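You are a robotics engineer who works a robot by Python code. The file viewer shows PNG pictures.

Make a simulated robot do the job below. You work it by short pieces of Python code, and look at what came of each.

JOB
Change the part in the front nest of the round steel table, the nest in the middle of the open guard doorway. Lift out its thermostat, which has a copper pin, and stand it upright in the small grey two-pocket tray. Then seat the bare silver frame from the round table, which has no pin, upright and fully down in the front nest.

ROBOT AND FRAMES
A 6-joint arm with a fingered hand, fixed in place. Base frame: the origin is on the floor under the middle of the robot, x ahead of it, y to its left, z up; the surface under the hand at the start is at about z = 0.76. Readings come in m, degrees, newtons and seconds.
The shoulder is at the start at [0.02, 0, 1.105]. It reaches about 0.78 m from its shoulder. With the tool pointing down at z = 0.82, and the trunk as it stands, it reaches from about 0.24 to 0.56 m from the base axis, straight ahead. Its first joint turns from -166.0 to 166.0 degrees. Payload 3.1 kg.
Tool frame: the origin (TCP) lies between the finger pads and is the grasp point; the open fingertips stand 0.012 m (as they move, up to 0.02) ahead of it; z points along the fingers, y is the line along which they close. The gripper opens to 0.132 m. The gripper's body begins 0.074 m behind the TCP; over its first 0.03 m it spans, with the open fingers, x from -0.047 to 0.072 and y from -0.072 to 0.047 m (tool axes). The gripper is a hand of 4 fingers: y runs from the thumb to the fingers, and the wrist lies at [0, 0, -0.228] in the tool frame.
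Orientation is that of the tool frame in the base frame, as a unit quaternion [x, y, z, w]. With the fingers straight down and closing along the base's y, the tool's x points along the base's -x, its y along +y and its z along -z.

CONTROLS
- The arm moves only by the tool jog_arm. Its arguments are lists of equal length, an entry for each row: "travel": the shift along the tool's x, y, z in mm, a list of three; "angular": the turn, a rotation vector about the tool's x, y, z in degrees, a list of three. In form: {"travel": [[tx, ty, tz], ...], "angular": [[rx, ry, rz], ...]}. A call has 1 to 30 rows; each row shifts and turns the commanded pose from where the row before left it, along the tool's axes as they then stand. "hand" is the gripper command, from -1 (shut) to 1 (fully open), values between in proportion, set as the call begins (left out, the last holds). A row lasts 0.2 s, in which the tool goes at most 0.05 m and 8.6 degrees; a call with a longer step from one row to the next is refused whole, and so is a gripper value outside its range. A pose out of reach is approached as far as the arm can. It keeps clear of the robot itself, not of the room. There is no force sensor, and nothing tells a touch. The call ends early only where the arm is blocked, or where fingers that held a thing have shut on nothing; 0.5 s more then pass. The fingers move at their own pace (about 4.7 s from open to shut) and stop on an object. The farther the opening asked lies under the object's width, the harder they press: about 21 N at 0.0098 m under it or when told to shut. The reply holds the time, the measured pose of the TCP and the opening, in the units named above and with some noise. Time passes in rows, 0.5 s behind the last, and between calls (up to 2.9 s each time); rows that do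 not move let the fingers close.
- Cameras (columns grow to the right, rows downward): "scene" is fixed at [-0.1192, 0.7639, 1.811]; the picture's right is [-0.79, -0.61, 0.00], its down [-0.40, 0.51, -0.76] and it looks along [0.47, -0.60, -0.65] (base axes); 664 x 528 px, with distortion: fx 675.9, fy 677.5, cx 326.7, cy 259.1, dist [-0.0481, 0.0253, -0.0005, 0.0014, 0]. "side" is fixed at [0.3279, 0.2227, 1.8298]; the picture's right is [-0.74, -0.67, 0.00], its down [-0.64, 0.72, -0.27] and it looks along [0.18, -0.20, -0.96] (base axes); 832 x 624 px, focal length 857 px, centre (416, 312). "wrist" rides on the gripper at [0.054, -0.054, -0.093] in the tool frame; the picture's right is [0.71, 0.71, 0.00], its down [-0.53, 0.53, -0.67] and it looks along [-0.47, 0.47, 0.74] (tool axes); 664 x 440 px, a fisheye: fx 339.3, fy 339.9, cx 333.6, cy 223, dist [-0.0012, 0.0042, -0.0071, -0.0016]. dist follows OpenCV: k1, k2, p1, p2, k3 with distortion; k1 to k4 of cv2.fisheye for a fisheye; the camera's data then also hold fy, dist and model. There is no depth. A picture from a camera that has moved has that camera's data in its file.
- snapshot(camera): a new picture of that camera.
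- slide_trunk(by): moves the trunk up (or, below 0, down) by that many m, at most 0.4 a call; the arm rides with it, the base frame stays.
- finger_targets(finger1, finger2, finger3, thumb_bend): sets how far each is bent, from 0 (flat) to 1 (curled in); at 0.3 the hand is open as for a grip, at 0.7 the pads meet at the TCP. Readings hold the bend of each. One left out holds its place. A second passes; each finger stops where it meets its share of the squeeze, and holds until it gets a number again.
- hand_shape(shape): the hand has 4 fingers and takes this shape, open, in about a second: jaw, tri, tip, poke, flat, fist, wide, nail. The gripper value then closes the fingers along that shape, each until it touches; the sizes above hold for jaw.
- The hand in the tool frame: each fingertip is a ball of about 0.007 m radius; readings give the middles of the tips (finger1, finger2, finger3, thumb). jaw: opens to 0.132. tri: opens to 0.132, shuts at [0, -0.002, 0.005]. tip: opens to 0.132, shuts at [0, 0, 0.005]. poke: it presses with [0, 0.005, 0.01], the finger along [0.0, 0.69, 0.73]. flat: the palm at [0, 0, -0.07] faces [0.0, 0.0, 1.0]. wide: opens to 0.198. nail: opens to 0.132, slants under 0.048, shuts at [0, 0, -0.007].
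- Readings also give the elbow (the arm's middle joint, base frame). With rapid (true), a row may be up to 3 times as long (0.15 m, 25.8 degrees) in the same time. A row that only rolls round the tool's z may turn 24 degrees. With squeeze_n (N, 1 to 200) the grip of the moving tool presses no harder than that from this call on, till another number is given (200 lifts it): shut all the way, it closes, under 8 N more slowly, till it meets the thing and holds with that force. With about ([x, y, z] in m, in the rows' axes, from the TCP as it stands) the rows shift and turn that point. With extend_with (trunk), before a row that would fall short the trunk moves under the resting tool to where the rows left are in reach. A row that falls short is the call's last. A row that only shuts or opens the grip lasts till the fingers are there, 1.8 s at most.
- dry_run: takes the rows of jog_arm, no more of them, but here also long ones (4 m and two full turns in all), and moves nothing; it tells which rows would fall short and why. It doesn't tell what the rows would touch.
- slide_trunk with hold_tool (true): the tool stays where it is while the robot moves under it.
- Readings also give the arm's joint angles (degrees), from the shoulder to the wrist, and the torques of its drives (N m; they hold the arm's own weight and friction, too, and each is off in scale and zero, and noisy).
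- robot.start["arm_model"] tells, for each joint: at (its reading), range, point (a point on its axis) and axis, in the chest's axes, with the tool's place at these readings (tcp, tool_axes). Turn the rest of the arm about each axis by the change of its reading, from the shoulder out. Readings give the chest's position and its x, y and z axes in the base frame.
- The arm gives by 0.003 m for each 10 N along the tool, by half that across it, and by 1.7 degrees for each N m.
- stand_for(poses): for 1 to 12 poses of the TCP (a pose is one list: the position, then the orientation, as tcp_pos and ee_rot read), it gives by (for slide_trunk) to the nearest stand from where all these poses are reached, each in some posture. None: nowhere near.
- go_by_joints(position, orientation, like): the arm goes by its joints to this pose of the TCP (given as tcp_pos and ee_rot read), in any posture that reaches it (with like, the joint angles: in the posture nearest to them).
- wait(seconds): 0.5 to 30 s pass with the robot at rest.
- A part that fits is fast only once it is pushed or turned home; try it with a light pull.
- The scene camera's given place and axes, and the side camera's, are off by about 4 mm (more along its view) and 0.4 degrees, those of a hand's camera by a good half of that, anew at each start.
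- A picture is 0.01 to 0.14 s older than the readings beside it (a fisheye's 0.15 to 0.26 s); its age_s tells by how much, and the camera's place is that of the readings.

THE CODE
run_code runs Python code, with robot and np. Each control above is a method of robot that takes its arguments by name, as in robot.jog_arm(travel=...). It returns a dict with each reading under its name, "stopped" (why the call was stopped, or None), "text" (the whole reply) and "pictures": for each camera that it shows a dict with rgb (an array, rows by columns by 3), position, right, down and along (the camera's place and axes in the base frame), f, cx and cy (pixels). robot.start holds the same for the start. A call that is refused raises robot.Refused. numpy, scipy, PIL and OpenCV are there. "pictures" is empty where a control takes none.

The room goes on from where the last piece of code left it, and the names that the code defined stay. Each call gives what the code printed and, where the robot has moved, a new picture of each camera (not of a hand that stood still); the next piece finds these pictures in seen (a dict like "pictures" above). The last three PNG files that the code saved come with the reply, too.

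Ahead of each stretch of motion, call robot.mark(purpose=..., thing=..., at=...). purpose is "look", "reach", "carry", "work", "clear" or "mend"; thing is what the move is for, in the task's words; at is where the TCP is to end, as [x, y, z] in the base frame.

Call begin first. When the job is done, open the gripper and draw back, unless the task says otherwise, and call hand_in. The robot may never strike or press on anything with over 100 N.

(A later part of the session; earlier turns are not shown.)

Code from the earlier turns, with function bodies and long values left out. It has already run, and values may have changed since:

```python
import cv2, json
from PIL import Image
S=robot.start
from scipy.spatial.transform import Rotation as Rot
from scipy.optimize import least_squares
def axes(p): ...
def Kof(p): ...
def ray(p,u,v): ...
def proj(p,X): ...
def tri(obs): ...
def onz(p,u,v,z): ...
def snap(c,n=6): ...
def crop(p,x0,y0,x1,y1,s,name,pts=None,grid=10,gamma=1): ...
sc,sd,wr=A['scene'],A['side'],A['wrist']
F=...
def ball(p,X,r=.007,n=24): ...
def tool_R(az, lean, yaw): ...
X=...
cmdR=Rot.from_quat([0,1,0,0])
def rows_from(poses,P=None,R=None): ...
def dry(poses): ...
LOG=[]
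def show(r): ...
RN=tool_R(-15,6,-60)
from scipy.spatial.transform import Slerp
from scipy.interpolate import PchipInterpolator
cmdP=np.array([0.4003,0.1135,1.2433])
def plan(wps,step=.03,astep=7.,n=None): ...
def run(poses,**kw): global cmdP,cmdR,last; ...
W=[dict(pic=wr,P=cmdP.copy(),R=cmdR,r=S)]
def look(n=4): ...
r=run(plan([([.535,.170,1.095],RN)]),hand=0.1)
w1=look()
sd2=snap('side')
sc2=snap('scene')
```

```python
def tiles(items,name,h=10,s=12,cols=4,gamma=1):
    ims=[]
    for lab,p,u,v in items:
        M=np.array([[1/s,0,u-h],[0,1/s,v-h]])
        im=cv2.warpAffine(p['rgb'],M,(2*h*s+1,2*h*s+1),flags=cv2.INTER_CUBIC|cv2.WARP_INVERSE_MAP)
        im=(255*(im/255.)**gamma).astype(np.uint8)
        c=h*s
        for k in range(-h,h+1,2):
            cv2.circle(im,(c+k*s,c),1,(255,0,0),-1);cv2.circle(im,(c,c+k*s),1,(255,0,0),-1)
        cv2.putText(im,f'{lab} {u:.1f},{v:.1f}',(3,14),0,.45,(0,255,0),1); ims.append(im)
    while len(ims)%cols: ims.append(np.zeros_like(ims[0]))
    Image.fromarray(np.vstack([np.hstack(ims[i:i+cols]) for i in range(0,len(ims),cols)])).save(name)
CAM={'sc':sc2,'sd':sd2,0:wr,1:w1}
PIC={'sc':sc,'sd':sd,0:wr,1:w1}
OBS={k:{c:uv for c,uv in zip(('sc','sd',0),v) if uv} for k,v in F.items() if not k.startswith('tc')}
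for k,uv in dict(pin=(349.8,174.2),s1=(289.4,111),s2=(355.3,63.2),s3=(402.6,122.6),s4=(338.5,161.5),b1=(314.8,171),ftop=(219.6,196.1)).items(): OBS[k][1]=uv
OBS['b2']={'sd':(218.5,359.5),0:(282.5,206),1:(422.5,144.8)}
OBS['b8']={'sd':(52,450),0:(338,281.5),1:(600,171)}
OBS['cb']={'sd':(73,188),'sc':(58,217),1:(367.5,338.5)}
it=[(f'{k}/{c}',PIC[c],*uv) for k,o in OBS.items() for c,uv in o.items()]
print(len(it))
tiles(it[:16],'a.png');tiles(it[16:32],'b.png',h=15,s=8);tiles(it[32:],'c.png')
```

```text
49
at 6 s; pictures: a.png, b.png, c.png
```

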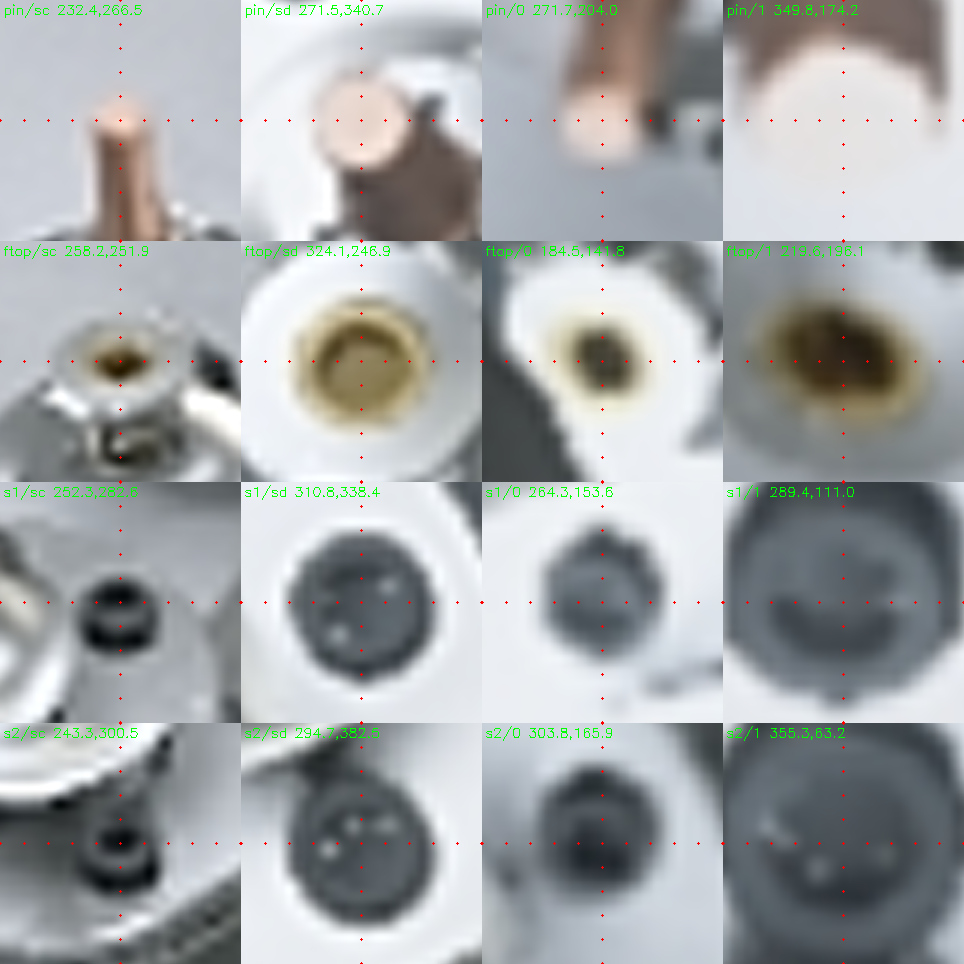

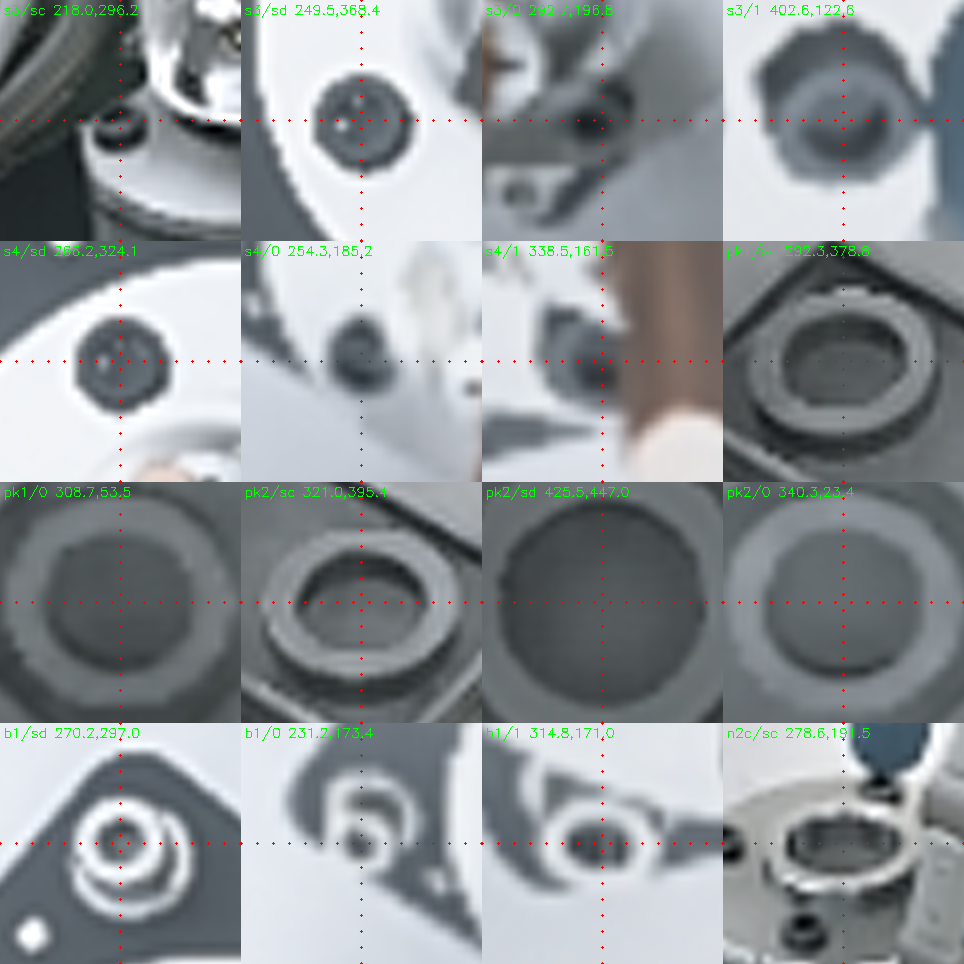

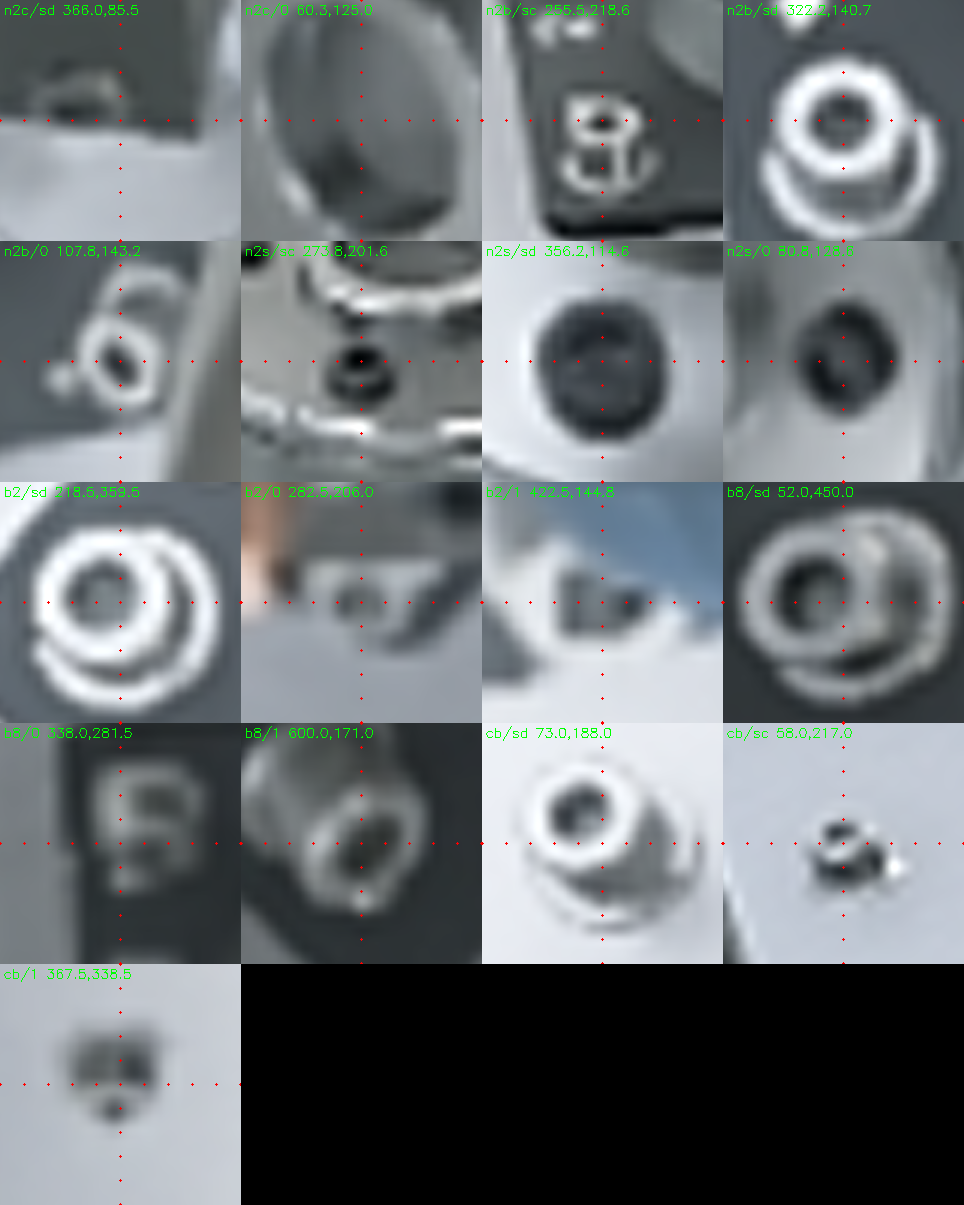

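```python
OBS['b2']['sd']=(217,359);OBS['b8']={'sd':(49.2,449.4),0:(339.3,282.8),1:(600.3,171.3)};OBS['cb']={'sd':(71.3,185.6),'sc':(57.6,216),1:(367,340.6)}
OBS['ftop'][1]=(219.6,195.8);OBS['s1'][1]=(288.9,111);OBS['s2'][1]=(355,63.4);OBS['pk1']['sd']=(382,408)
W[0]['R']=Rot.from_quat([0,1,0,0])
CM=np.array([.054,-.054,-.093]); 
al=np.array([-.4722,.4722,.7443]);al/=np.linalg.norm(al);rt=np.array([1,1,0])/2**.5;AM=np.array([rt,np.cross(al,rt),al])
def toolpose(p):
    R=Rot.from_matrix(axes(p).T@AM); return p['position']-R.apply(CM),R
for w in W:
    t,R=toolpose(w['pic']); print(t.round(4),w['r']['tcp_pos'],w['P'],(R*w['R'].inv()).as_rotvec(degrees=True).round(2),(Rot.from_quat(w['r']['ee_rot'])*w['R'].inv()).as_rotvec(degrees=True).round(2))
def corr(p,d):
    q=dict(p); Ax=Rot.from_matrix(axes(p).T); q['position']=p['position']+Ax.apply(d[:3]*1e-3)
    M=(Ax*Rot.from_rotvec(np.radians(d[3:6]))).as_matrix().T; q['right'],q['down'],q['along']=M; return q
TC=dict(wr);TC['position']=CM;TC['right'],TC['down'],TC['along']=AM
TIPOBS=[]
def ba(verbose=True):
    global C,X,DM,TCc
    names=list(OBS); views=sorted({c for o in OBS.values() for c in o if not isinstance(c,str)})
    base={'sc':sc,'sd':sd,**{i:W[i]['pic'] for i in views}}
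    x0=np.concatenate([np.zeros(18+6*len(views))]+[tri([(base[c],*uv) for c,uv in OBS[k].items()])[0]*1000 for k in names])
    def un(x):
        Cc={'sc':corr(sc,x[:6]),'sd':corr(sd,x[6:12])}
        for j,i in enumerate(views): Cc[i]=corr(base[i],x[12:18]+x[18+6*j:24+6*j])
        return Cc,dict(zip(names,x[18+6*len(views):].reshape(-1,3)/1000))
    def res(x):
        Cc,Xx=un(x); o=[x[:6]/[3,3,5,.3,.3,.3],x[6:12]/[3,3,5,.3,.3,.3],x[12:18]/[2,2,3,.2,.2,.2],(x[18:18+6*len(views)].reshape(-1,6)/[.5,.5,.5,.1,.1,.1]).ravel()]
        for c in Cc:
            ks=[k for k in names if c in OBS[k]]
            o.append(((proj(Cc[c],[Xx[k] for k in ks])-[OBS[k][c] for k in ks])/.35).ravel())
        zs=np.array([Xx[k][2] for k in('s1','s2','s3','s4','n2s')]);o.append((zs-zs.mean())/.0003)
        zs=np.array([Xx[k][2] for k in('b1','b2','b8','n2b')]);o.append((zs-zs.mean())/.0003)
        if TIPOBS:
            o.append(((proj(corr(TC,x[12:18]),[t[0] for t in TIPOBS])-[t[1] for t in TIPOBS])/3).ravel())
        return np.concatenate(o)
    s=least_squares(res,x0,loss='soft_l1',f_scale=2); C,X=un(s.x); DM=s.x[12:18]; TCc=corr(TC,DM)
    cov=np.sqrt(np.diag(np.linalg.inv(s.jac.T@s.jac)))
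    print(s.x[:18+6*len(views)].reshape(-1,6).round(2),'mount sd',cov[12:18].round(2))
    for j,k in enumerate(names):
        print(k,X[k].round(4),cov[18+6*len(views)+3*j:][:3].round(1),{c:float(np.linalg.norm(proj(C[c],X[k])[0]-uv).round(1)) for c,uv in OBS[k].items()})
ba()
def tp(r): return np.array([[r,0,.005],[0,r,.005],[-r,0,.005],[0,-r,.005]])
crop(wr,120,20,570,330,2.5,'a.png',np.vstack([ball(TCc,t) for t in np.array(S['fingertips'])]),grid=20)
crop(w1,190,80,500,310,3.5,'b.png',np.vstack([ball(TCc,t) for t in np.array(last['fingertips'])]),grid=20)
```

```text
[0.3996 0.1143 1.2409] [0.4004, 0.1154, 1.2431] [0.4003 0.1135 1.2433] [-0.05 -0.06 -0.01] [0.11 0.11 0.11]
[0.5355 0.1688 1.0955] [0.5339, 0.1696, 1.0955] [0.535 0.17  1.095] [-0.09 -0.09  0.13] [-0.24 -0.05  0.03]
[[-5.600e+00  3.000e-01  1.297e+01  4.200e-01  1.400e-01 -1.000e-02]
 [ 5.270e+00 -4.700e-01 -5.240e+00 -0.000e+00 -1.000e-01  1.400e-01]
 [-2.470e+00 -7.000e-02 -1.590e+00 -2.500e-01  1.900e-01 -2.700e-01]
 [-2.000e-02  5.400e-01 -2.700e-01 -1.000e-02  2.000e-02 -2.000e-02]
 [-1.100e-01 -5.500e-01  2.200e-01 -5.000e-02  2.000e-02 -4.000e-02]] mount sd [1.13 1.62 1.91 0.15 0.15 0.14]
pin [0.5501 0.1703 1.0601] [1.1 1.2 2.5] {'sc': 0.2, 'sd': 0.1, 0: 0.2, 1: 0.2}
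ftop [0.5981 0.0583 0.9958] [1.3 1.2 2.8] {'sc': 0.2, 'sd': 0.1, 0: 0.3, 1: 0.1}
s1 [0.5377 0.1392 1.0079] [1.1 1.2 2.7] {'sc': 0.1, 'sd': 0.2, 0: 0.3, 1: 0.1}
s2 [0.5186 0.1823 1.0078] [1.1 1.2 2.7] {'sc': 0.1, 'sd': 0.4, 0: 0.3, 1: 0.1}
s3 [0.5614 0.2018 1.008 ] [1.2 1.3 2.7] {'sc': 0.6, 'sd': 0.5, 0: 0.8, 1: 0.0}
s4 [0.5812 0.1579 1.0079] [1.2 1.2 2.7] {'sd': 0.5, 0: 0.3, 1: 0.3}
pk1 [0.4688 0.1232 0.785 ] [1.4 1.4 4.1] {'sc': 0.3, 0: 0.2, 'sd': 0.1}
pk2 [0.3972 0.1232 0.7887] [1.4 1.4 4.1] {'sc': 0.1, 'sd': 0.4, 0: 0.4}
b1 [0.6074 0.1326 0.9793] [1.4 1.2 2.9] {'sd': 0.1, 0: 0.2, 1: 0.1}
n2c [ 0.6869 -0.1033  1.0092] [1.9 1.7 3.1] {'sc': 0.2, 'sd': 0.2, 0: 0.3}
n2b [ 0.69   -0.0333  0.9793] [1.8 1.5 2.9] {'sc': 0.5, 'sd': 0.1, 0: 0.2}
n2s [ 0.6715 -0.0712  1.0078] [1.6 1.5 2.7] {'sc': 0.2, 'sd': 0.3, 0: 0.4}
b2 [0.6018 0.2161 0.9793] [1.4 1.4 2.9] {'sd': 0.1, 0: 0.2, 1: 0.1}
b8 [0.6607 0.3918 0.9794] [1.8 2.  2.9] {'sd': 0.2, 0: 1.4, 1: 0.7}
cb [0.8195 0.1873 1.0393] [2.6 1.7 3.1] {'sd': 1.2, 'sc': 67.0, 1: 47.5}
at 6 s; pictures: a.png, b.png
```

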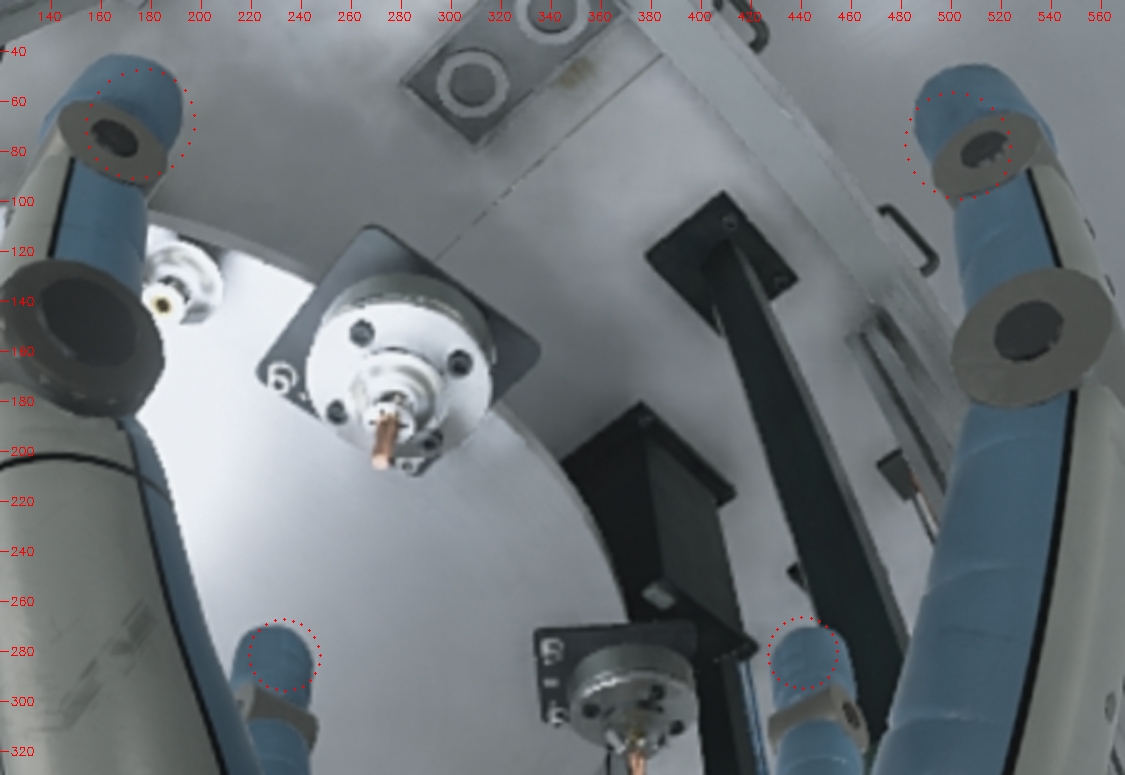

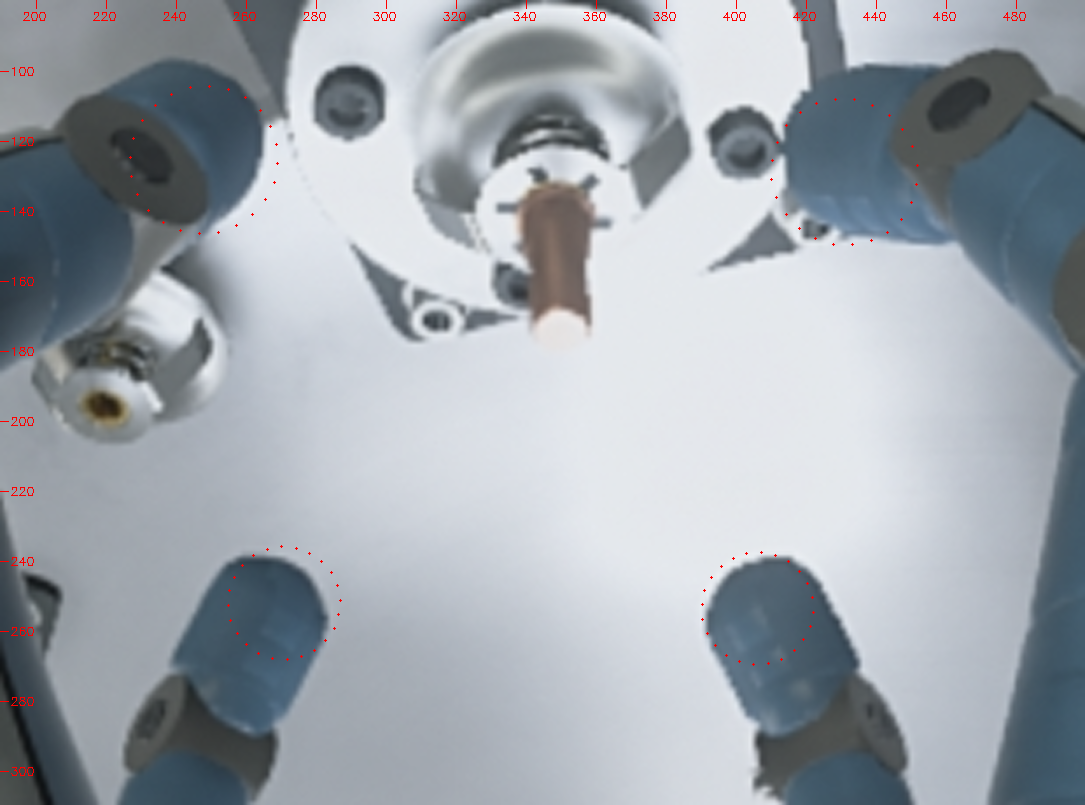

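```python
print(tri([(sc,57.6,216),(w1,367,340.6)]),proj(sd,tri([(sc,57.6,216),(w1,367,340.6)])[0]))
del OBS['cb']['sd']
ba()
crop(wr,120,20,570,330,2.5,'a.png',np.vstack([ball(TCc,t) for t in np.array(S['fingertips'])]),grid=20)
crop(w1,190,80,500,310,3.5,'b.png',np.vstack([ball(TCc,t) for t in np.array(last['fingertips'])]),grid=20)
tw=cmdP+cmdR.apply(last['fingertips'])
crop(sc2,190,210,290,300,10,'c.png',np.vstack([ball(C['sc'],t) for t in tw]))
```

```text
(array([1.2543, 0.0875, 0.8265]), [np.float64(33.4), np.float64(33.4)]) [[-27.50851753  -1.31736994]]
[[ 0.37  1.03  3.23  0.39 -0.06  0.68]
 [ 4.37 -1.27 -0.02 -0.06 -0.05  0.29]
 [-2.79  1.94  1.22  0.23  0.06 -0.14]
 [-0.03  0.56 -0.13 -0.11  0.01  0.  ]
 [-0.12 -0.41  0.16  0.21  0.01 -0.03]] mount sd [1.08 1.76 1.89 0.15 0.14 0.14]
pin [0.5501 0.1695 1.0606] [1.1 1.1 2.7] {'sc': 0.3, 'sd': 0.3, 0: 0.4, 1: 0.3}
ftop [0.5979 0.058  0.9949] [1.3 1.2 2.9] {'sc': 0.4, 'sd': 0.1, 0: 0.6, 1: 0.5}
s1 [0.538  0.1386 1.0076] [1.1 1.1 2.8] {'sc': 0.1, 'sd': 0.2, 0: 0.3, 1: 0.2}
s2 [0.5193 0.1815 1.0076] [1.1 1.2 2.8] {'sc': 0.3, 'sd': 0.2, 0: 0.4, 1: 0.2}
s3 [0.5618 0.2008 1.0077] [1.2 1.2 2.8] {'sc': 0.1, 'sd': 0.3, 0: 0.8, 1: 0.1}
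s4 [0.581  0.1571 1.0076] [1.2 1.2 2.8] {'sd': 0.5, 0: 0.3, 1: 0.2}
pk1 [0.4703 0.1228 0.7799] [1.5 1.4 3.9] {'sc': 0.3, 0: 0.2, 'sd': 0.3}
pk2 [0.3985 0.123  0.7827] [1.4 1.5 3.9] {'sc': 0.5, 'sd': 0.2, 0: 0.2}
b1 [0.6073 0.1319 0.9783] [1.4 1.2 3. ] {'sd': 0.1, 0: 0.4, 1: 0.4}
n2c [ 0.6842 -0.1021  1.0112] [1.9 1.6 3.2] {'sc': 0.5, 'sd': 0.2, 0: 0.3}
n2b [ 0.6893 -0.0336  0.9785] [1.7 1.4 3. ] {'sc': 0.4, 'sd': 0.3, 0: 0.3}
n2s [ 0.6703 -0.0711  1.0077] [1.6 1.4 2.8] {'sc': 0.6, 'sd': 0.1, 0: 0.3}
b2 [0.602  0.2149 0.9784] [1.4 1.3 3. ] {'sd': 0.0, 0: 0.2, 1: 0.1}
b8 [0.6611 0.3896 0.9784] [1.7 1.8 3. ] {'sd': 0.2, 0: 1.4, 1: 0.7}
cb [1.3237 0.0546 0.811 ] [9.1 3.9 9. ] {'sc': 15.7, 1: 1.9}
at 6 s; pictures: a.png, b.png, c.png
```

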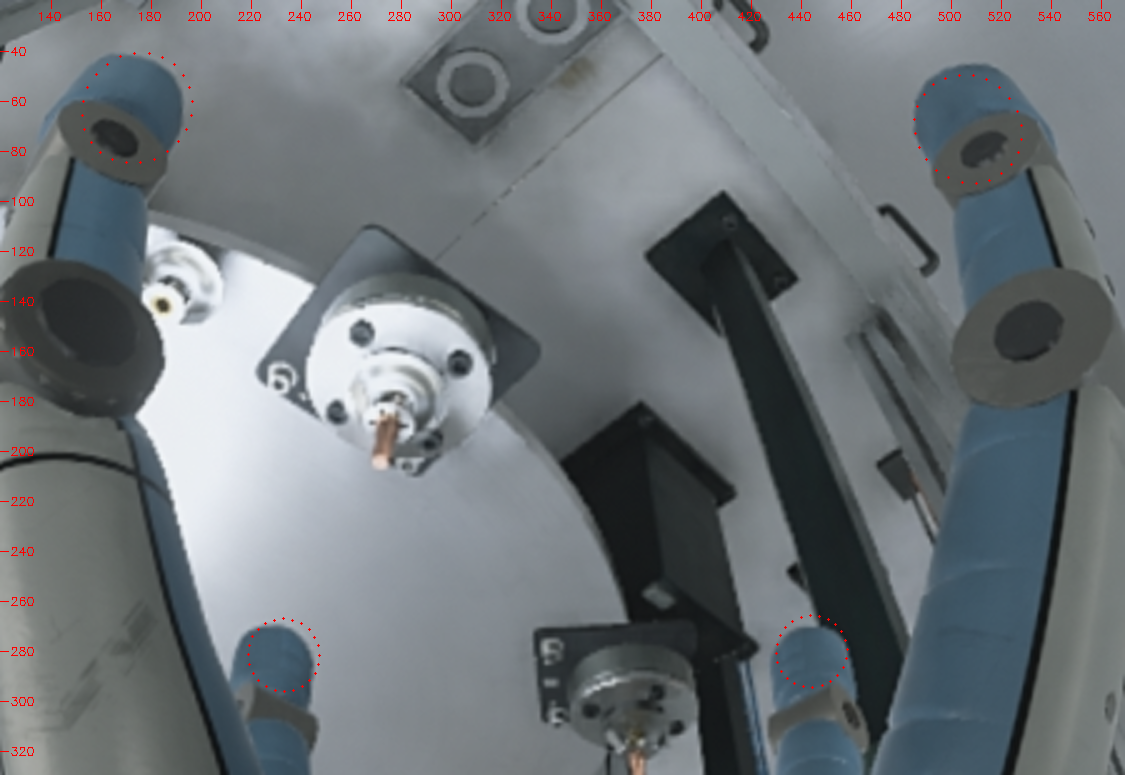

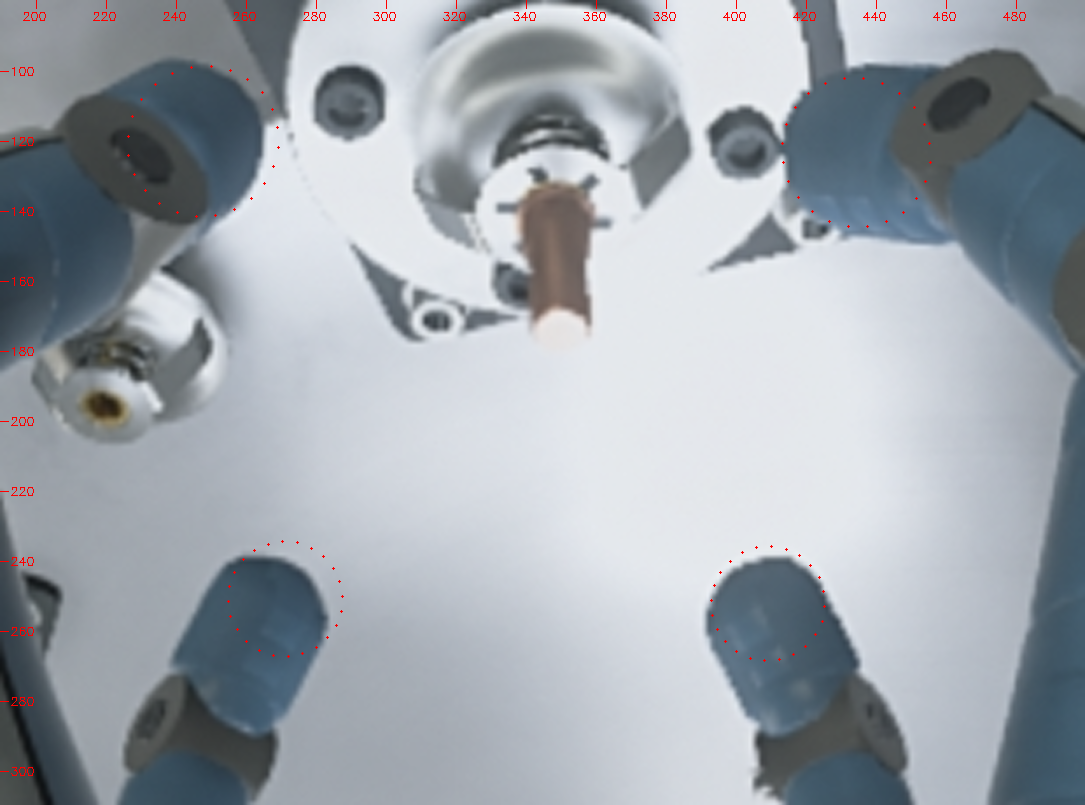

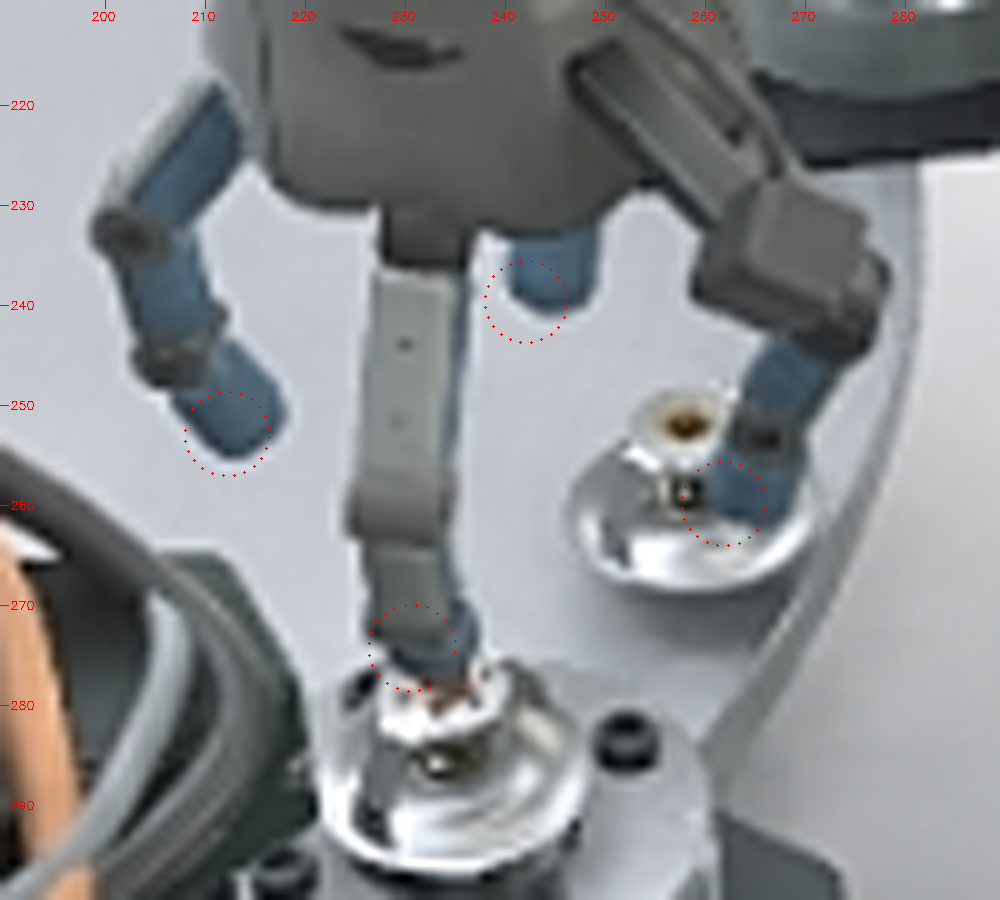

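```python
del OBS['cb']
t0=tp(.0724);t1=tp(.0423)
TIPOBS=[(t0[0],(509,67)),(t0[1],(443.5,285.5)),(t0[2],(228.5,284.5)),(t0[3],(170,64)),(t1[0],(436,121.5)),(t1[1],(409,255.5)),(t1[2],(266,255.5)),(t1[3],(242.5,119.5))]
TIPW=[('sc',0,t0[0],(361.8,212.5)),('sc',0,t0[1],(290.2,218)),('sc',0,t0[2],(284.3,178.2)),('sd',0,t0[0],(518.3,430.5)),('sd',0,t0[1],(368.8,438.5)),('sd',0,t0[2],(362.2,295)),
('sc',1,t1[0],(232.7,273.3)),('sc',1,t1[1],(213.6,251)),('sc',1,t1[2],(244.7,236.5)),('sc',1,t1[3],(264.6,257.5))]
LEVEL=[('s1','s2','s3','s4','n2s'),('b1','b2','b8','n2b')]
def viewpose(i):
    w=W[i]; t,R=toolpose(w['pic'])
    return (t+np.array(w['r']['tcp_pos'])+w['P'])/3, Rot.concatenate([R,Rot.from_quat(w['r']['ee_rot']),w['R']]).mean()
def camat(t,R):
    q=dict(wr); q['position']=t+R.apply(CM); q['right'],q['down'],q['along']=R.apply(AM); return q
def ba():
    global C,X,DM,TCc,TP
    names=list(OBS); views=sorted({c for o in OBS.values() for c in o if not isinstance(c,str)})
    vp={i:viewpose(i) for i in views}
    base={'sc':sc,'sd':sd,**{i:camat(*vp[i]) for i in views}}
    x0=np.concatenate([np.zeros(18+6*len(views))]+[tri([(base[c],*uv) for c,uv in OBS[k].items()])[0]*1000 for k in names])
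    def un(x):
        Cc={'sc':corr(sc,x[:6]),'sd':corr(sd,x[6:12])};T={}
        for j,i in enumerate(views):
            d=x[18+6*j:24+6*j]; T[i]=(vp[i][0]+d[:3]*1e-3,Rot.from_rotvec(np.radians(d[3:]))*vp[i][1]); Cc[i]=corr(camat(*T[i]),x[12:18]); Cc[i]['rgb']=W[i]['pic']['rgb']
        return Cc,dict(zip(names,x[18+6*len(views):].reshape(-1,3)/1000)),T
    def res(x):
        Cc,Xx,T=un(x); o=[x[:6]/[3,3,6,.3,.3,.3],x[6:12]/[3,3,6,.3,.3,.3],x[12:18]/[2,2,3,.2,.2,.2],(x[18:18+6*len(views)].reshape(-1,6)/[.5,.5,.5,.08,.08,.08]).ravel()]
        for c in Cc:
            ks=[k for k in names if c in OBS[k]]
            o.append(((proj(Cc[c],[Xx[k] for k in ks])-[OBS[k][c] for k in ks])/.35).ravel())
        for L in LEVEL:
            zs=np.array([Xx[k][2] for k in L]);o.append((zs-zs.mean())/.0003)
        o.append(((proj(corr(TC,x[12:18]),[t[0] for t in TIPOBS])-[t[1] for t in TIPOBS])/2.5).ravel())
        for c,i,t,uv in TIPW: o.append((proj(Cc[c],T[i][0]+T[i][1].apply(t))[0]-uv)/(.6 if c=='sc' else 1))
        return np.concatenate(o)
    s=least_squares(res,x0,loss='soft_l1',f_scale=2); C,X,TP=un(s.x); DM=s.x[12:18]; TCc=corr(TC,DM)
    cov=np.sqrt(np.diag(np.linalg.inv(s.jac.T@s.jac)))
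    print(s.x[:18+6*len(views)].reshape(-1,6).round(2),'mount sd',cov[12:18].round(2)); print('tipres',s.fun[-2*(len(TIPW)+len(TIPOBS)):].round(1))
    for i in views: print('view',i,'true-cmd mm',((TP[i][0]-W[i]['P'])*1000).round(1))
    for j,k in enumerate(names):
        print(k,X[k].round(4),cov[18+6*len(views)+3*j:][:3].round(1),{c:float(np.linalg.norm(proj(C[c],X[k])[0]-uv).round(1)) for c,uv in OBS[k].items()})
np.set_printoptions(suppress=True,linewidth=160)
ba()
```

```text
[[-3.86 -1.01  7.5   0.25  0.02  0.2 ]
 [ 2.7  -1.55  1.73 -0.1  -0.05  0.17]
 [-1.69  0.31  4.15  0.08  0.02 -0.21]
 [ 0.59 -0.13  0.03 -0.05 -0.02 -0.01]
 [-0.73  0.19 -0.02  0.01 -0.02  0.04]] mount sd [0.39 0.42 0.64 0.11 0.11 0.11]
tipres [ 0.1  0.4  0.3 -0.1  0.2  0.1 -0.6  0.5 -0.4  1.  -0.1  0.  -0.  -0.1  0.2  1.3 -0.3 -0.3 -0.2 -0.2  0.2 -0.  -0.5 -1.   0.5 -0.3  1.   0.6 -0.3 -0.4  0.1
  0.8 -0.9  2.3 -1.9  1.8]
view 0 true-cmd mm [ 0.4  0.8 -0.8]
view 1 true-cmd mm [-0.9 -0.4  0.3]
pin [0.5515 0.1708 1.0576] [0.8 0.5 0.9] {'sc': 0.2, 'sd': 0.2, 0: 0.2, 1: 0.2}
ftop [0.5992 0.0591 0.9927] [0.9 0.8 1.2] {'sc': 0.2, 'sd': 0.1, 0: 0.5, 1: 0.4}
s1 [0.5392 0.1398 1.005 ] [0.8 0.6 1. ] {'sc': 0.0, 'sd': 0.1, 0: 0.3, 1: 0.1}
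s2 [0.5204 0.1827 1.005 ] [0.7 0.5 1. ] {'sc': 0.3, 'sd': 0.4, 0: 0.4, 1: 0.1}
s3 [0.563  0.202  1.0051] [0.8 0.6 1. ] {'sc': 0.2, 'sd': 0.4, 0: 1.0, 1: 0.1}
s4 [0.5824 0.1582 1.005 ] [0.9 0.6 1.1] {'sd': 0.5, 0: 0.3, 1: 0.3}
pk1 [0.471  0.1237 0.7784] [1.  0.9 2.3] {'sc': 0.1, 0: 0.2, 'sd': 0.2}
pk2 [0.3992 0.1238 0.7819] [1.  0.9 2.3] {'sc': 0.1, 'sd': 0.2, 0: 0.2}
b1 [0.6086 0.133  0.976 ] [1.  0.7 1.3] {'sd': 0.1, 0: 0.3, 1: 0.2}
n2c [ 0.6868 -0.1014  1.0075] [1.5 1.3 1.6] {'sc': 0.1, 'sd': 0.0, 0: 0.1}
n2b [ 0.6909 -0.0323  0.9761] [1.3 1.1 1.3] {'sc': 0.3, 'sd': 0.2, 0: 0.3}
n2s [ 0.6721 -0.0699  1.005 ] [1.2 1.1 1.1] {'sc': 0.2, 'sd': 0.1, 0: 0.2}
b2 [0.6032 0.2161 0.9761] [1.  0.6 1.3] {'sd': 0.1, 0: 0.1, 1: 0.1}
b8 [0.6622 0.3909 0.9761] [1.3 1.  1.3] {'sd': 0.2, 0: 1.3, 1: 0.2}
at 6 s; pictures: none, as the robot has not moved
```

```python
def fitc(pts,x0,fix=None):
    def res(x):
        o=[]
        for c,L in pts.items():
            for u,v in L:
                q=onz(C[c] if not isinstance(c,tuple) else None,u,v,x[2]); o.append((np.hypot(*(q[:2]-x[:2]))-x[3])*1000*(1 if c not in('sc',) else .5))
        if fix is not None: o+=list((x[:2]-np.array(fix))*1000*3)
        return o
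    s=least_squares(res,x0,x_scale=1e-3); print(s.x.round(4),'rms',np.sqrt(np.mean(s.fun**2)).round(2)); return s.x
def circ(c,n=48):
    t=np.linspace(0,2*np.pi,n,endpoint=False); return np.c_[c[0]+c[3]*np.cos(t),c[1]+c[3]*np.sin(t),np.full(n,c[2])]
NC=np.mean([X[k] for k in('s1','s2','s3','s4')],0);print('nest centre',NC)
print('th flange');cf=fitc({'sd':[(305,352),(280,377),(298,369.5),(256.5,352)],1:[(347,80.3),(307.5,110),(386,110),(312,96),(380,93),(325,85),(368,84.5)],'sc':[(221.3,288),(248.7,288),(235,297.3)]},[.551,.171,1.01,.024])
print('th top disc');ct=fitc({'sd':[(264,347),(288,347),(276,359.3),(276,335.3)],1:[(325.5,140),(349,121.3),(333,127),(365,127)],'sc':[(227.3,279),(240.4,279),(234,283.3)]},[.551,.171,1.03,.011],fix=X['pin'][:2])
print('fr flange');ff=fitc({'sd':[(302.5,254),(349.6,253),(326,231.3),(326,276.3)],'sc':[(246,260.3),(271.5,260.3),(259,268.8)],0:[(209,134),(192,115.8),(203,121)],1:[(234,156.3),(245,163),(254.3,181)]},[.6,.059,.97,.024])
print('fr top disc');ft=fitc({'sd':[(313,247),(335.2,247),(324,236.2),(324,258)],1:[(222,206.3),(216,184.7),(233.5,197),(205.5,193)],'sc':[(252.4,252),(264.3,252),(258.3,256.6)]},[.6,.059,.99,.011],fix=X['ftop'][:2])
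print('nest top');nt=fitc({'sd':[(236.5,355),(326,354),(283,311),(280,398.6)],1:[(272,106),(421,103),(346,40.5),(290,65),(400,60),(290,149),(392,157)]},[.551,.171,1,.044])
print('nest base');nb=fitc({'sd':[(283,404),(329,357)],'sc':[(235,321.8),(250,318)],0:[(283,128.8)],1:[(346,26)]},[.551,.171,.97,.044],fix=NC[:2])
print('ring2 in');ri=fitc({'sd':[(352.5,87),(380.2,86),(366,99)],0:[(52.3,121),(68.3,128),(62,135),(58,115.2)],'sc':[(271.5,191.5),(286,191.5),(278.6,187.5),(278.6,195.5)]},[.687,-.101,1.007,.014])
print('ring2 out');ro=fitc({'sd':[(347.3,88),(385.5,86),(366,103.5)],0:[(71.5,128),(57,110.5)],'sc':[(269,191.5),(278.6,197.3)]},[.687,-.101,1.007,.019],fix=ri[:2])
print('pk2 in');pi_=fitc({'sd':[(412.7,447),(438.3,447),(425.5,434),(425.5,460)],0:[(330.5,23.4),(350.2,23.4),(340.3,14),(340.3,33)],'sc':[(312.7,396),(329.2,395),(321.5,389),(320.5,401.5)]},[.4,.124,.78,.015])
print('pk2 out');po=fitc({'sd':[(406.7,447),(444.4,447),(425.5,428),(425.5,466.2)],0:[(325.6,23.4),(355.4,23.4),(340.3,9.5),(340.3,37.5)],'sc':[(308.8,396),(333.3,395),(321.5,386.3),(320.5,404.8)]},[.4,.124,.78,.022])
print(tri([(C['sd'],259,308.4),(C[0],240.5,178)]))
crop(w1,260,15,440,190,6,'a.png',np.vstack([proj(C[1],circ(c)) for c in(cf,ct,nt,nb)]),gamma=2)
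crop(sc,205,235,285,335,11,'b.png',np.vstack([proj(C['sc'],circ(c)) for c in(cf,ct,nt,nb,ff,ft)]))
crop(sc2,240,170,310,235,14,'c.png',np.vstack([proj(C['sc'],circ(c)) for c in(ri,ro)]))
```

```text
nest centre [0.5512309  0.17068148 1.00501067]
th flange
[0.5501 0.171  1.0082 0.0234] rms 0.48
th top disc
[0.5515 0.1708 1.0299 0.0116] rms 0.21
fr flange
[0.5991 0.059  0.9718 0.0249] rms 0.37
fr top disc
[0.5992 0.059  0.9921 0.0116] rms 0.34
nest top
[0.5512 0.1709 1.0008 0.0442] rms 0.29
nest base
[0.5512 0.1707 0.9694 0.0444] rms 0.16
ring2 in
[ 0.6852 -0.1003  1.0092  0.0149] rms 0.33
ring2 out
[ 0.6851 -0.1004  1.0087  0.0204] rms 0.3
pk2 in
[0.3992 0.1238 0.7825 0.0155] rms 0.22
pk2 out
[0.3991 0.1239 0.7823 0.023 ] rms 0.21
(array([0.6116, 0.1486, 0.968 ]), [np.float64(0.4), np.float64(0.4)])
at 6 s; pictures: a.png, b.png, c.png
```

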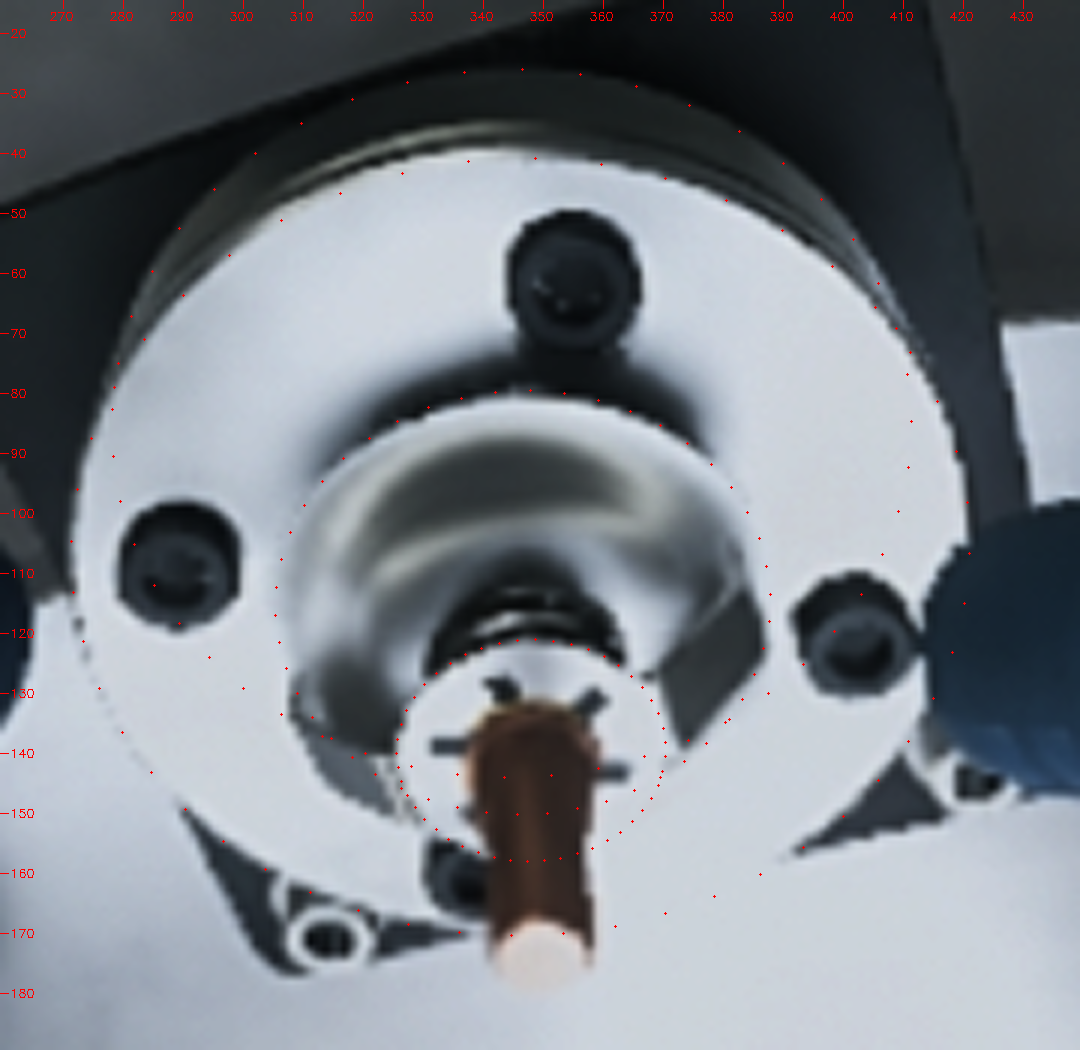

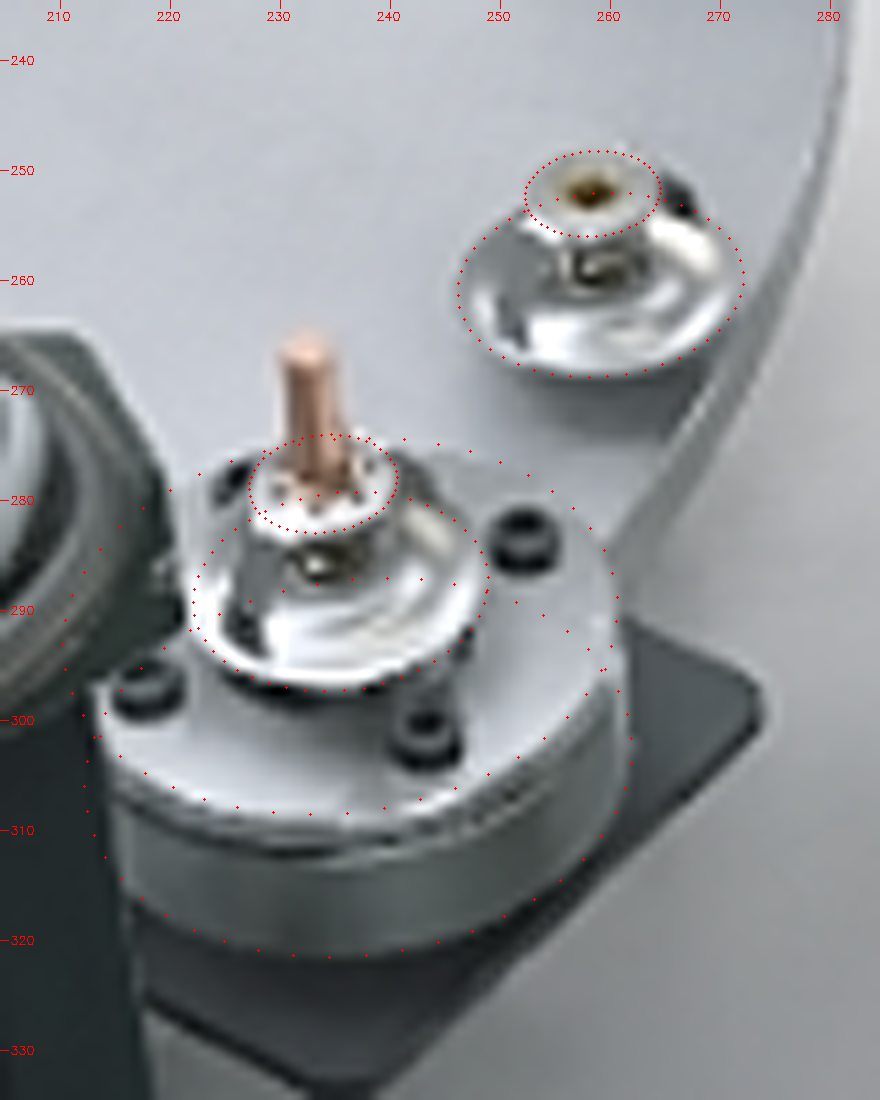

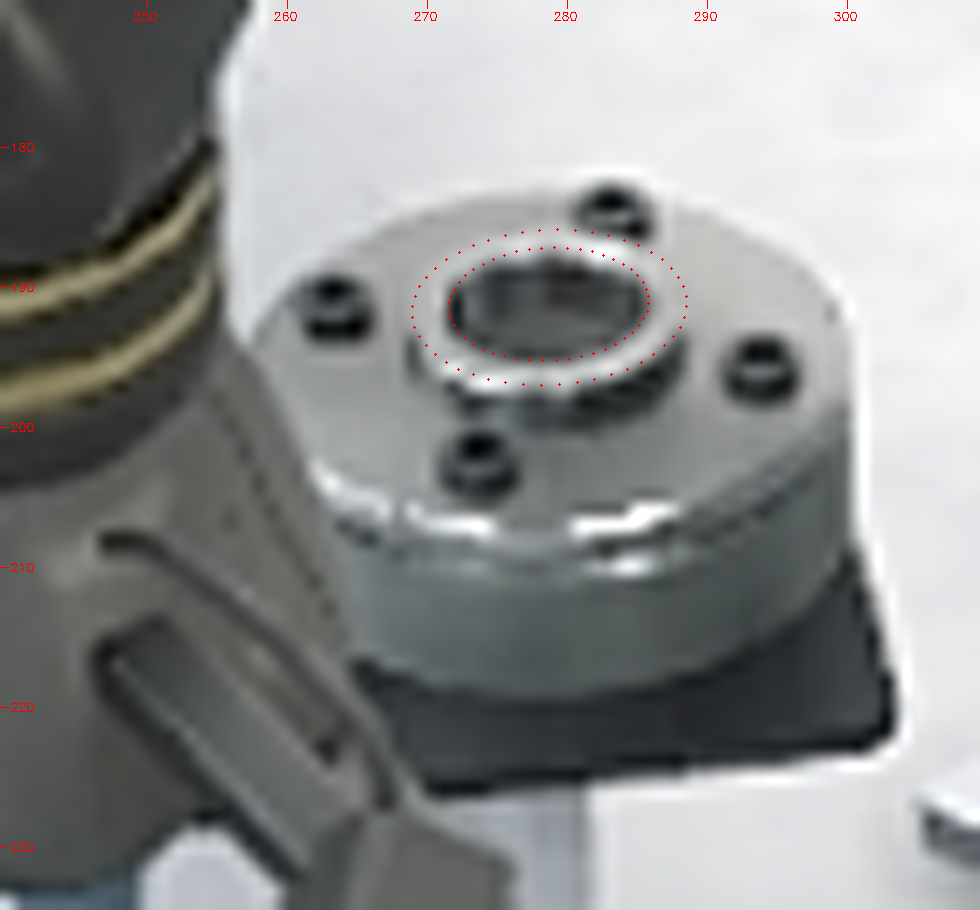

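```python
def ortho(c,ctr,z,half=.035,res=.0001,rgb=None,gamma=1.5,circles=()):
    n=int(2*half/res); g=(np.arange(n)-n/2)*res
    XX,YY=np.meshgrid(ctr[0]+g,ctr[1]-g)
    uv=proj(c,np.c_[XX.ravel(),YY.ravel(),np.full(n*n,z)]).astype(np.float32).reshape(n,n,2)
    im=cv2.remap(c['rgb'] if rgb is None else rgb,uv[...,0],uv[...,1],cv2.INTER_CUBIC); im=(255*(im/255.)**gamma).astype(np.uint8)
    for k in range(-int(half/.005),int(half/.005)+1):
        cv2.circle(im,(int(n/2+k*.005/res),n//2),1,(255,0,0),-1);cv2.circle(im,(n//2,int(n/2+k*.005/res)),1,(255,0,0),-1)
    for r_ in circles:
        for t in np.linspace(0,2*np.pi,48,endpoint=False): cv2.circle(im,(int(round(n/2+r_/res*np.cos(t))),int(round(n/2+r_/res*np.sin(t)))),1,(0,200,0),-1)
    return im
Image.fromarray(np.vstack([np.hstack([ortho(C[c],X[k],z,half=.03,res=.00012) for c in('sd',1)]) for k,z in(('pin',1.025),('ftop',.9875))])).save('a.png')
print('gauge bits',tri([(C['sc'],234,136),(C['sd'],263.5,66)]),tri([(C['sc'],256,148),(C['sd'],308,98)]),tri([(C['sc'],260,156),(C['sd'],319,126)]),tri([(C['sc'],266.5,167),(C['sd'],351,85)]))
```

```text
gauge bits (array([0.6816, 0.0144, 1.1931]), [np.float64(0.3), np.float64(0.3)]) (array([0.6383, 0.0062, 1.1801]), [np.float64(1.7), np.float64(1.7)]) (array([0.6155, 0.019 , 1.1779]), [np.float64(0.4), np.float64(0.4)]) (array([ 0.6614, -0.0523,  1.1012]), [np.float64(5.8), np.float64(5.8)])
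at 6 s; pictures: a.png
```

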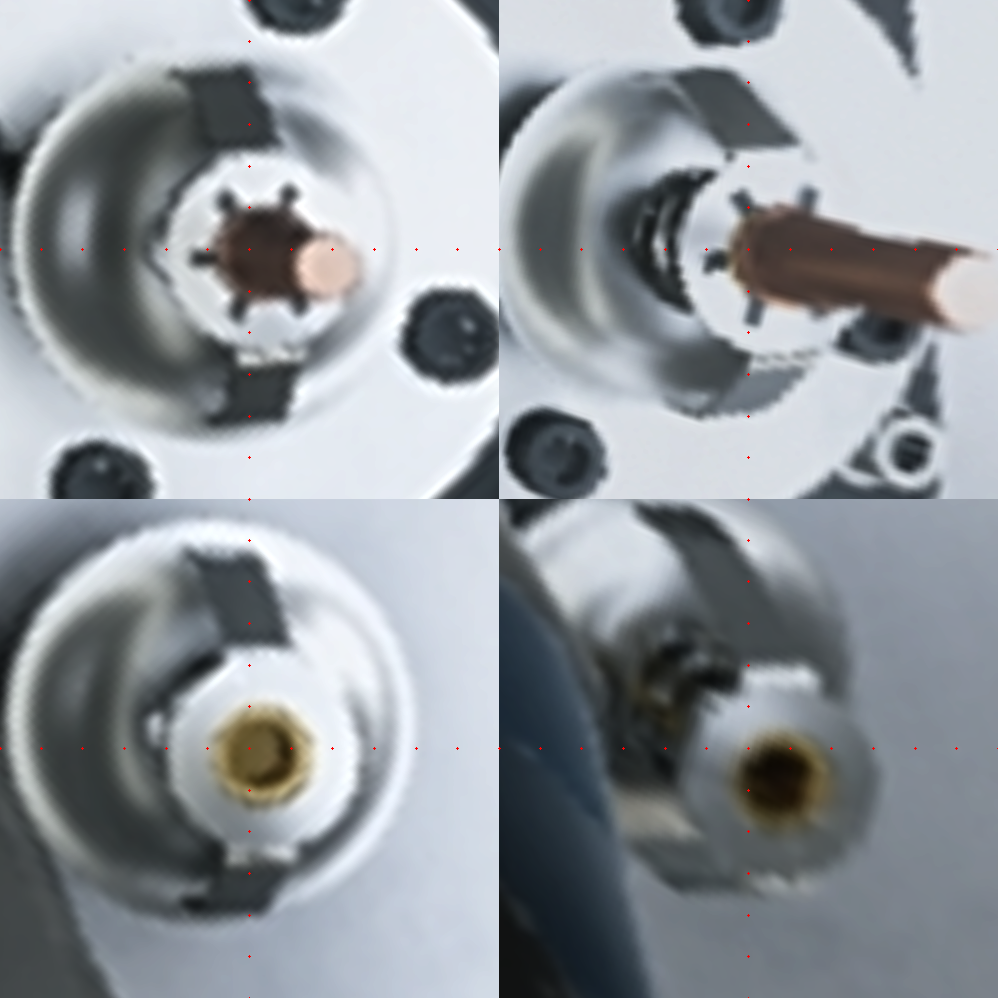

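```python
RT=tool_R(11,10,-39)
def tcp_for(G,R): return np.array(G)-R.apply([0,0,.005])
PT=tcp_for([.5516,.1709,1.0268],RT)
robot.mark(purpose='reach',thing='thermostat in the front nest',at=PT.tolist())
ps=plan([(PT+[-.003,0,.03],RT),(PT,RT)],step=.012,astep=6)
print(dry(ps))
r=run(ps,hand=.046/.066-1)
w2=look()
crop(w2,220,70,450,260,5,'a.png',gamma=1.5)
```

```text
every row is in reach
fingertips at the last pose, as now bent (base frame): [[0.519, 0.197, 1.023], [0.577, 0.203, 1.033], [0.583, 0.144, 1.032], [0.524, 0.137, 1.022]]
clock: 8.0
tcp_pos: [0.5493, 0.1708, 1.0329]
ee_rot: [0.335, 0.938, 0.041, 0.076]
opening: 0.0465
shape: jaw
bend: [0.56, 0.56, 0.56, 0.56]
fingertips: [[0.0299, -0.0003, 0.0048], [0.0009, 0.029, 0.0044], [-0.0286, 0.0005, 0.0046], [0.0002, -0.0295, 0.0045]]
joint angles: [-18.4, 59.6, 0.0, 53.7, -1.9, 56.9, -31.5]
joint torques: [0.59, -16.85, 1.26, -5.28, -0.02, -0.12, 0.12]
elbow: [0.2594, 0.0799, 1.3327]
joints allow a turn about the tool's z of: [200.0, -140.0]
trunk travel left (down, up): [-0.349, 0.036]
chest position: [0.0023, 0.0012, 1.223]
chest axes: [[1.0, 0.0, -0.0015], [0.0, 1.0, -0.0012], [0.0015, 0.0012, 1.0]]
cmd [0.5507 0.1707 1.0317] [0.3325 0.9391 0.0442 0.0751] stopped None
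view 2 cam in cmd tool [ 0.0552 -0.0543 -0.0946]
at 8 s; pictures: scene, wrist, side, a.png
```

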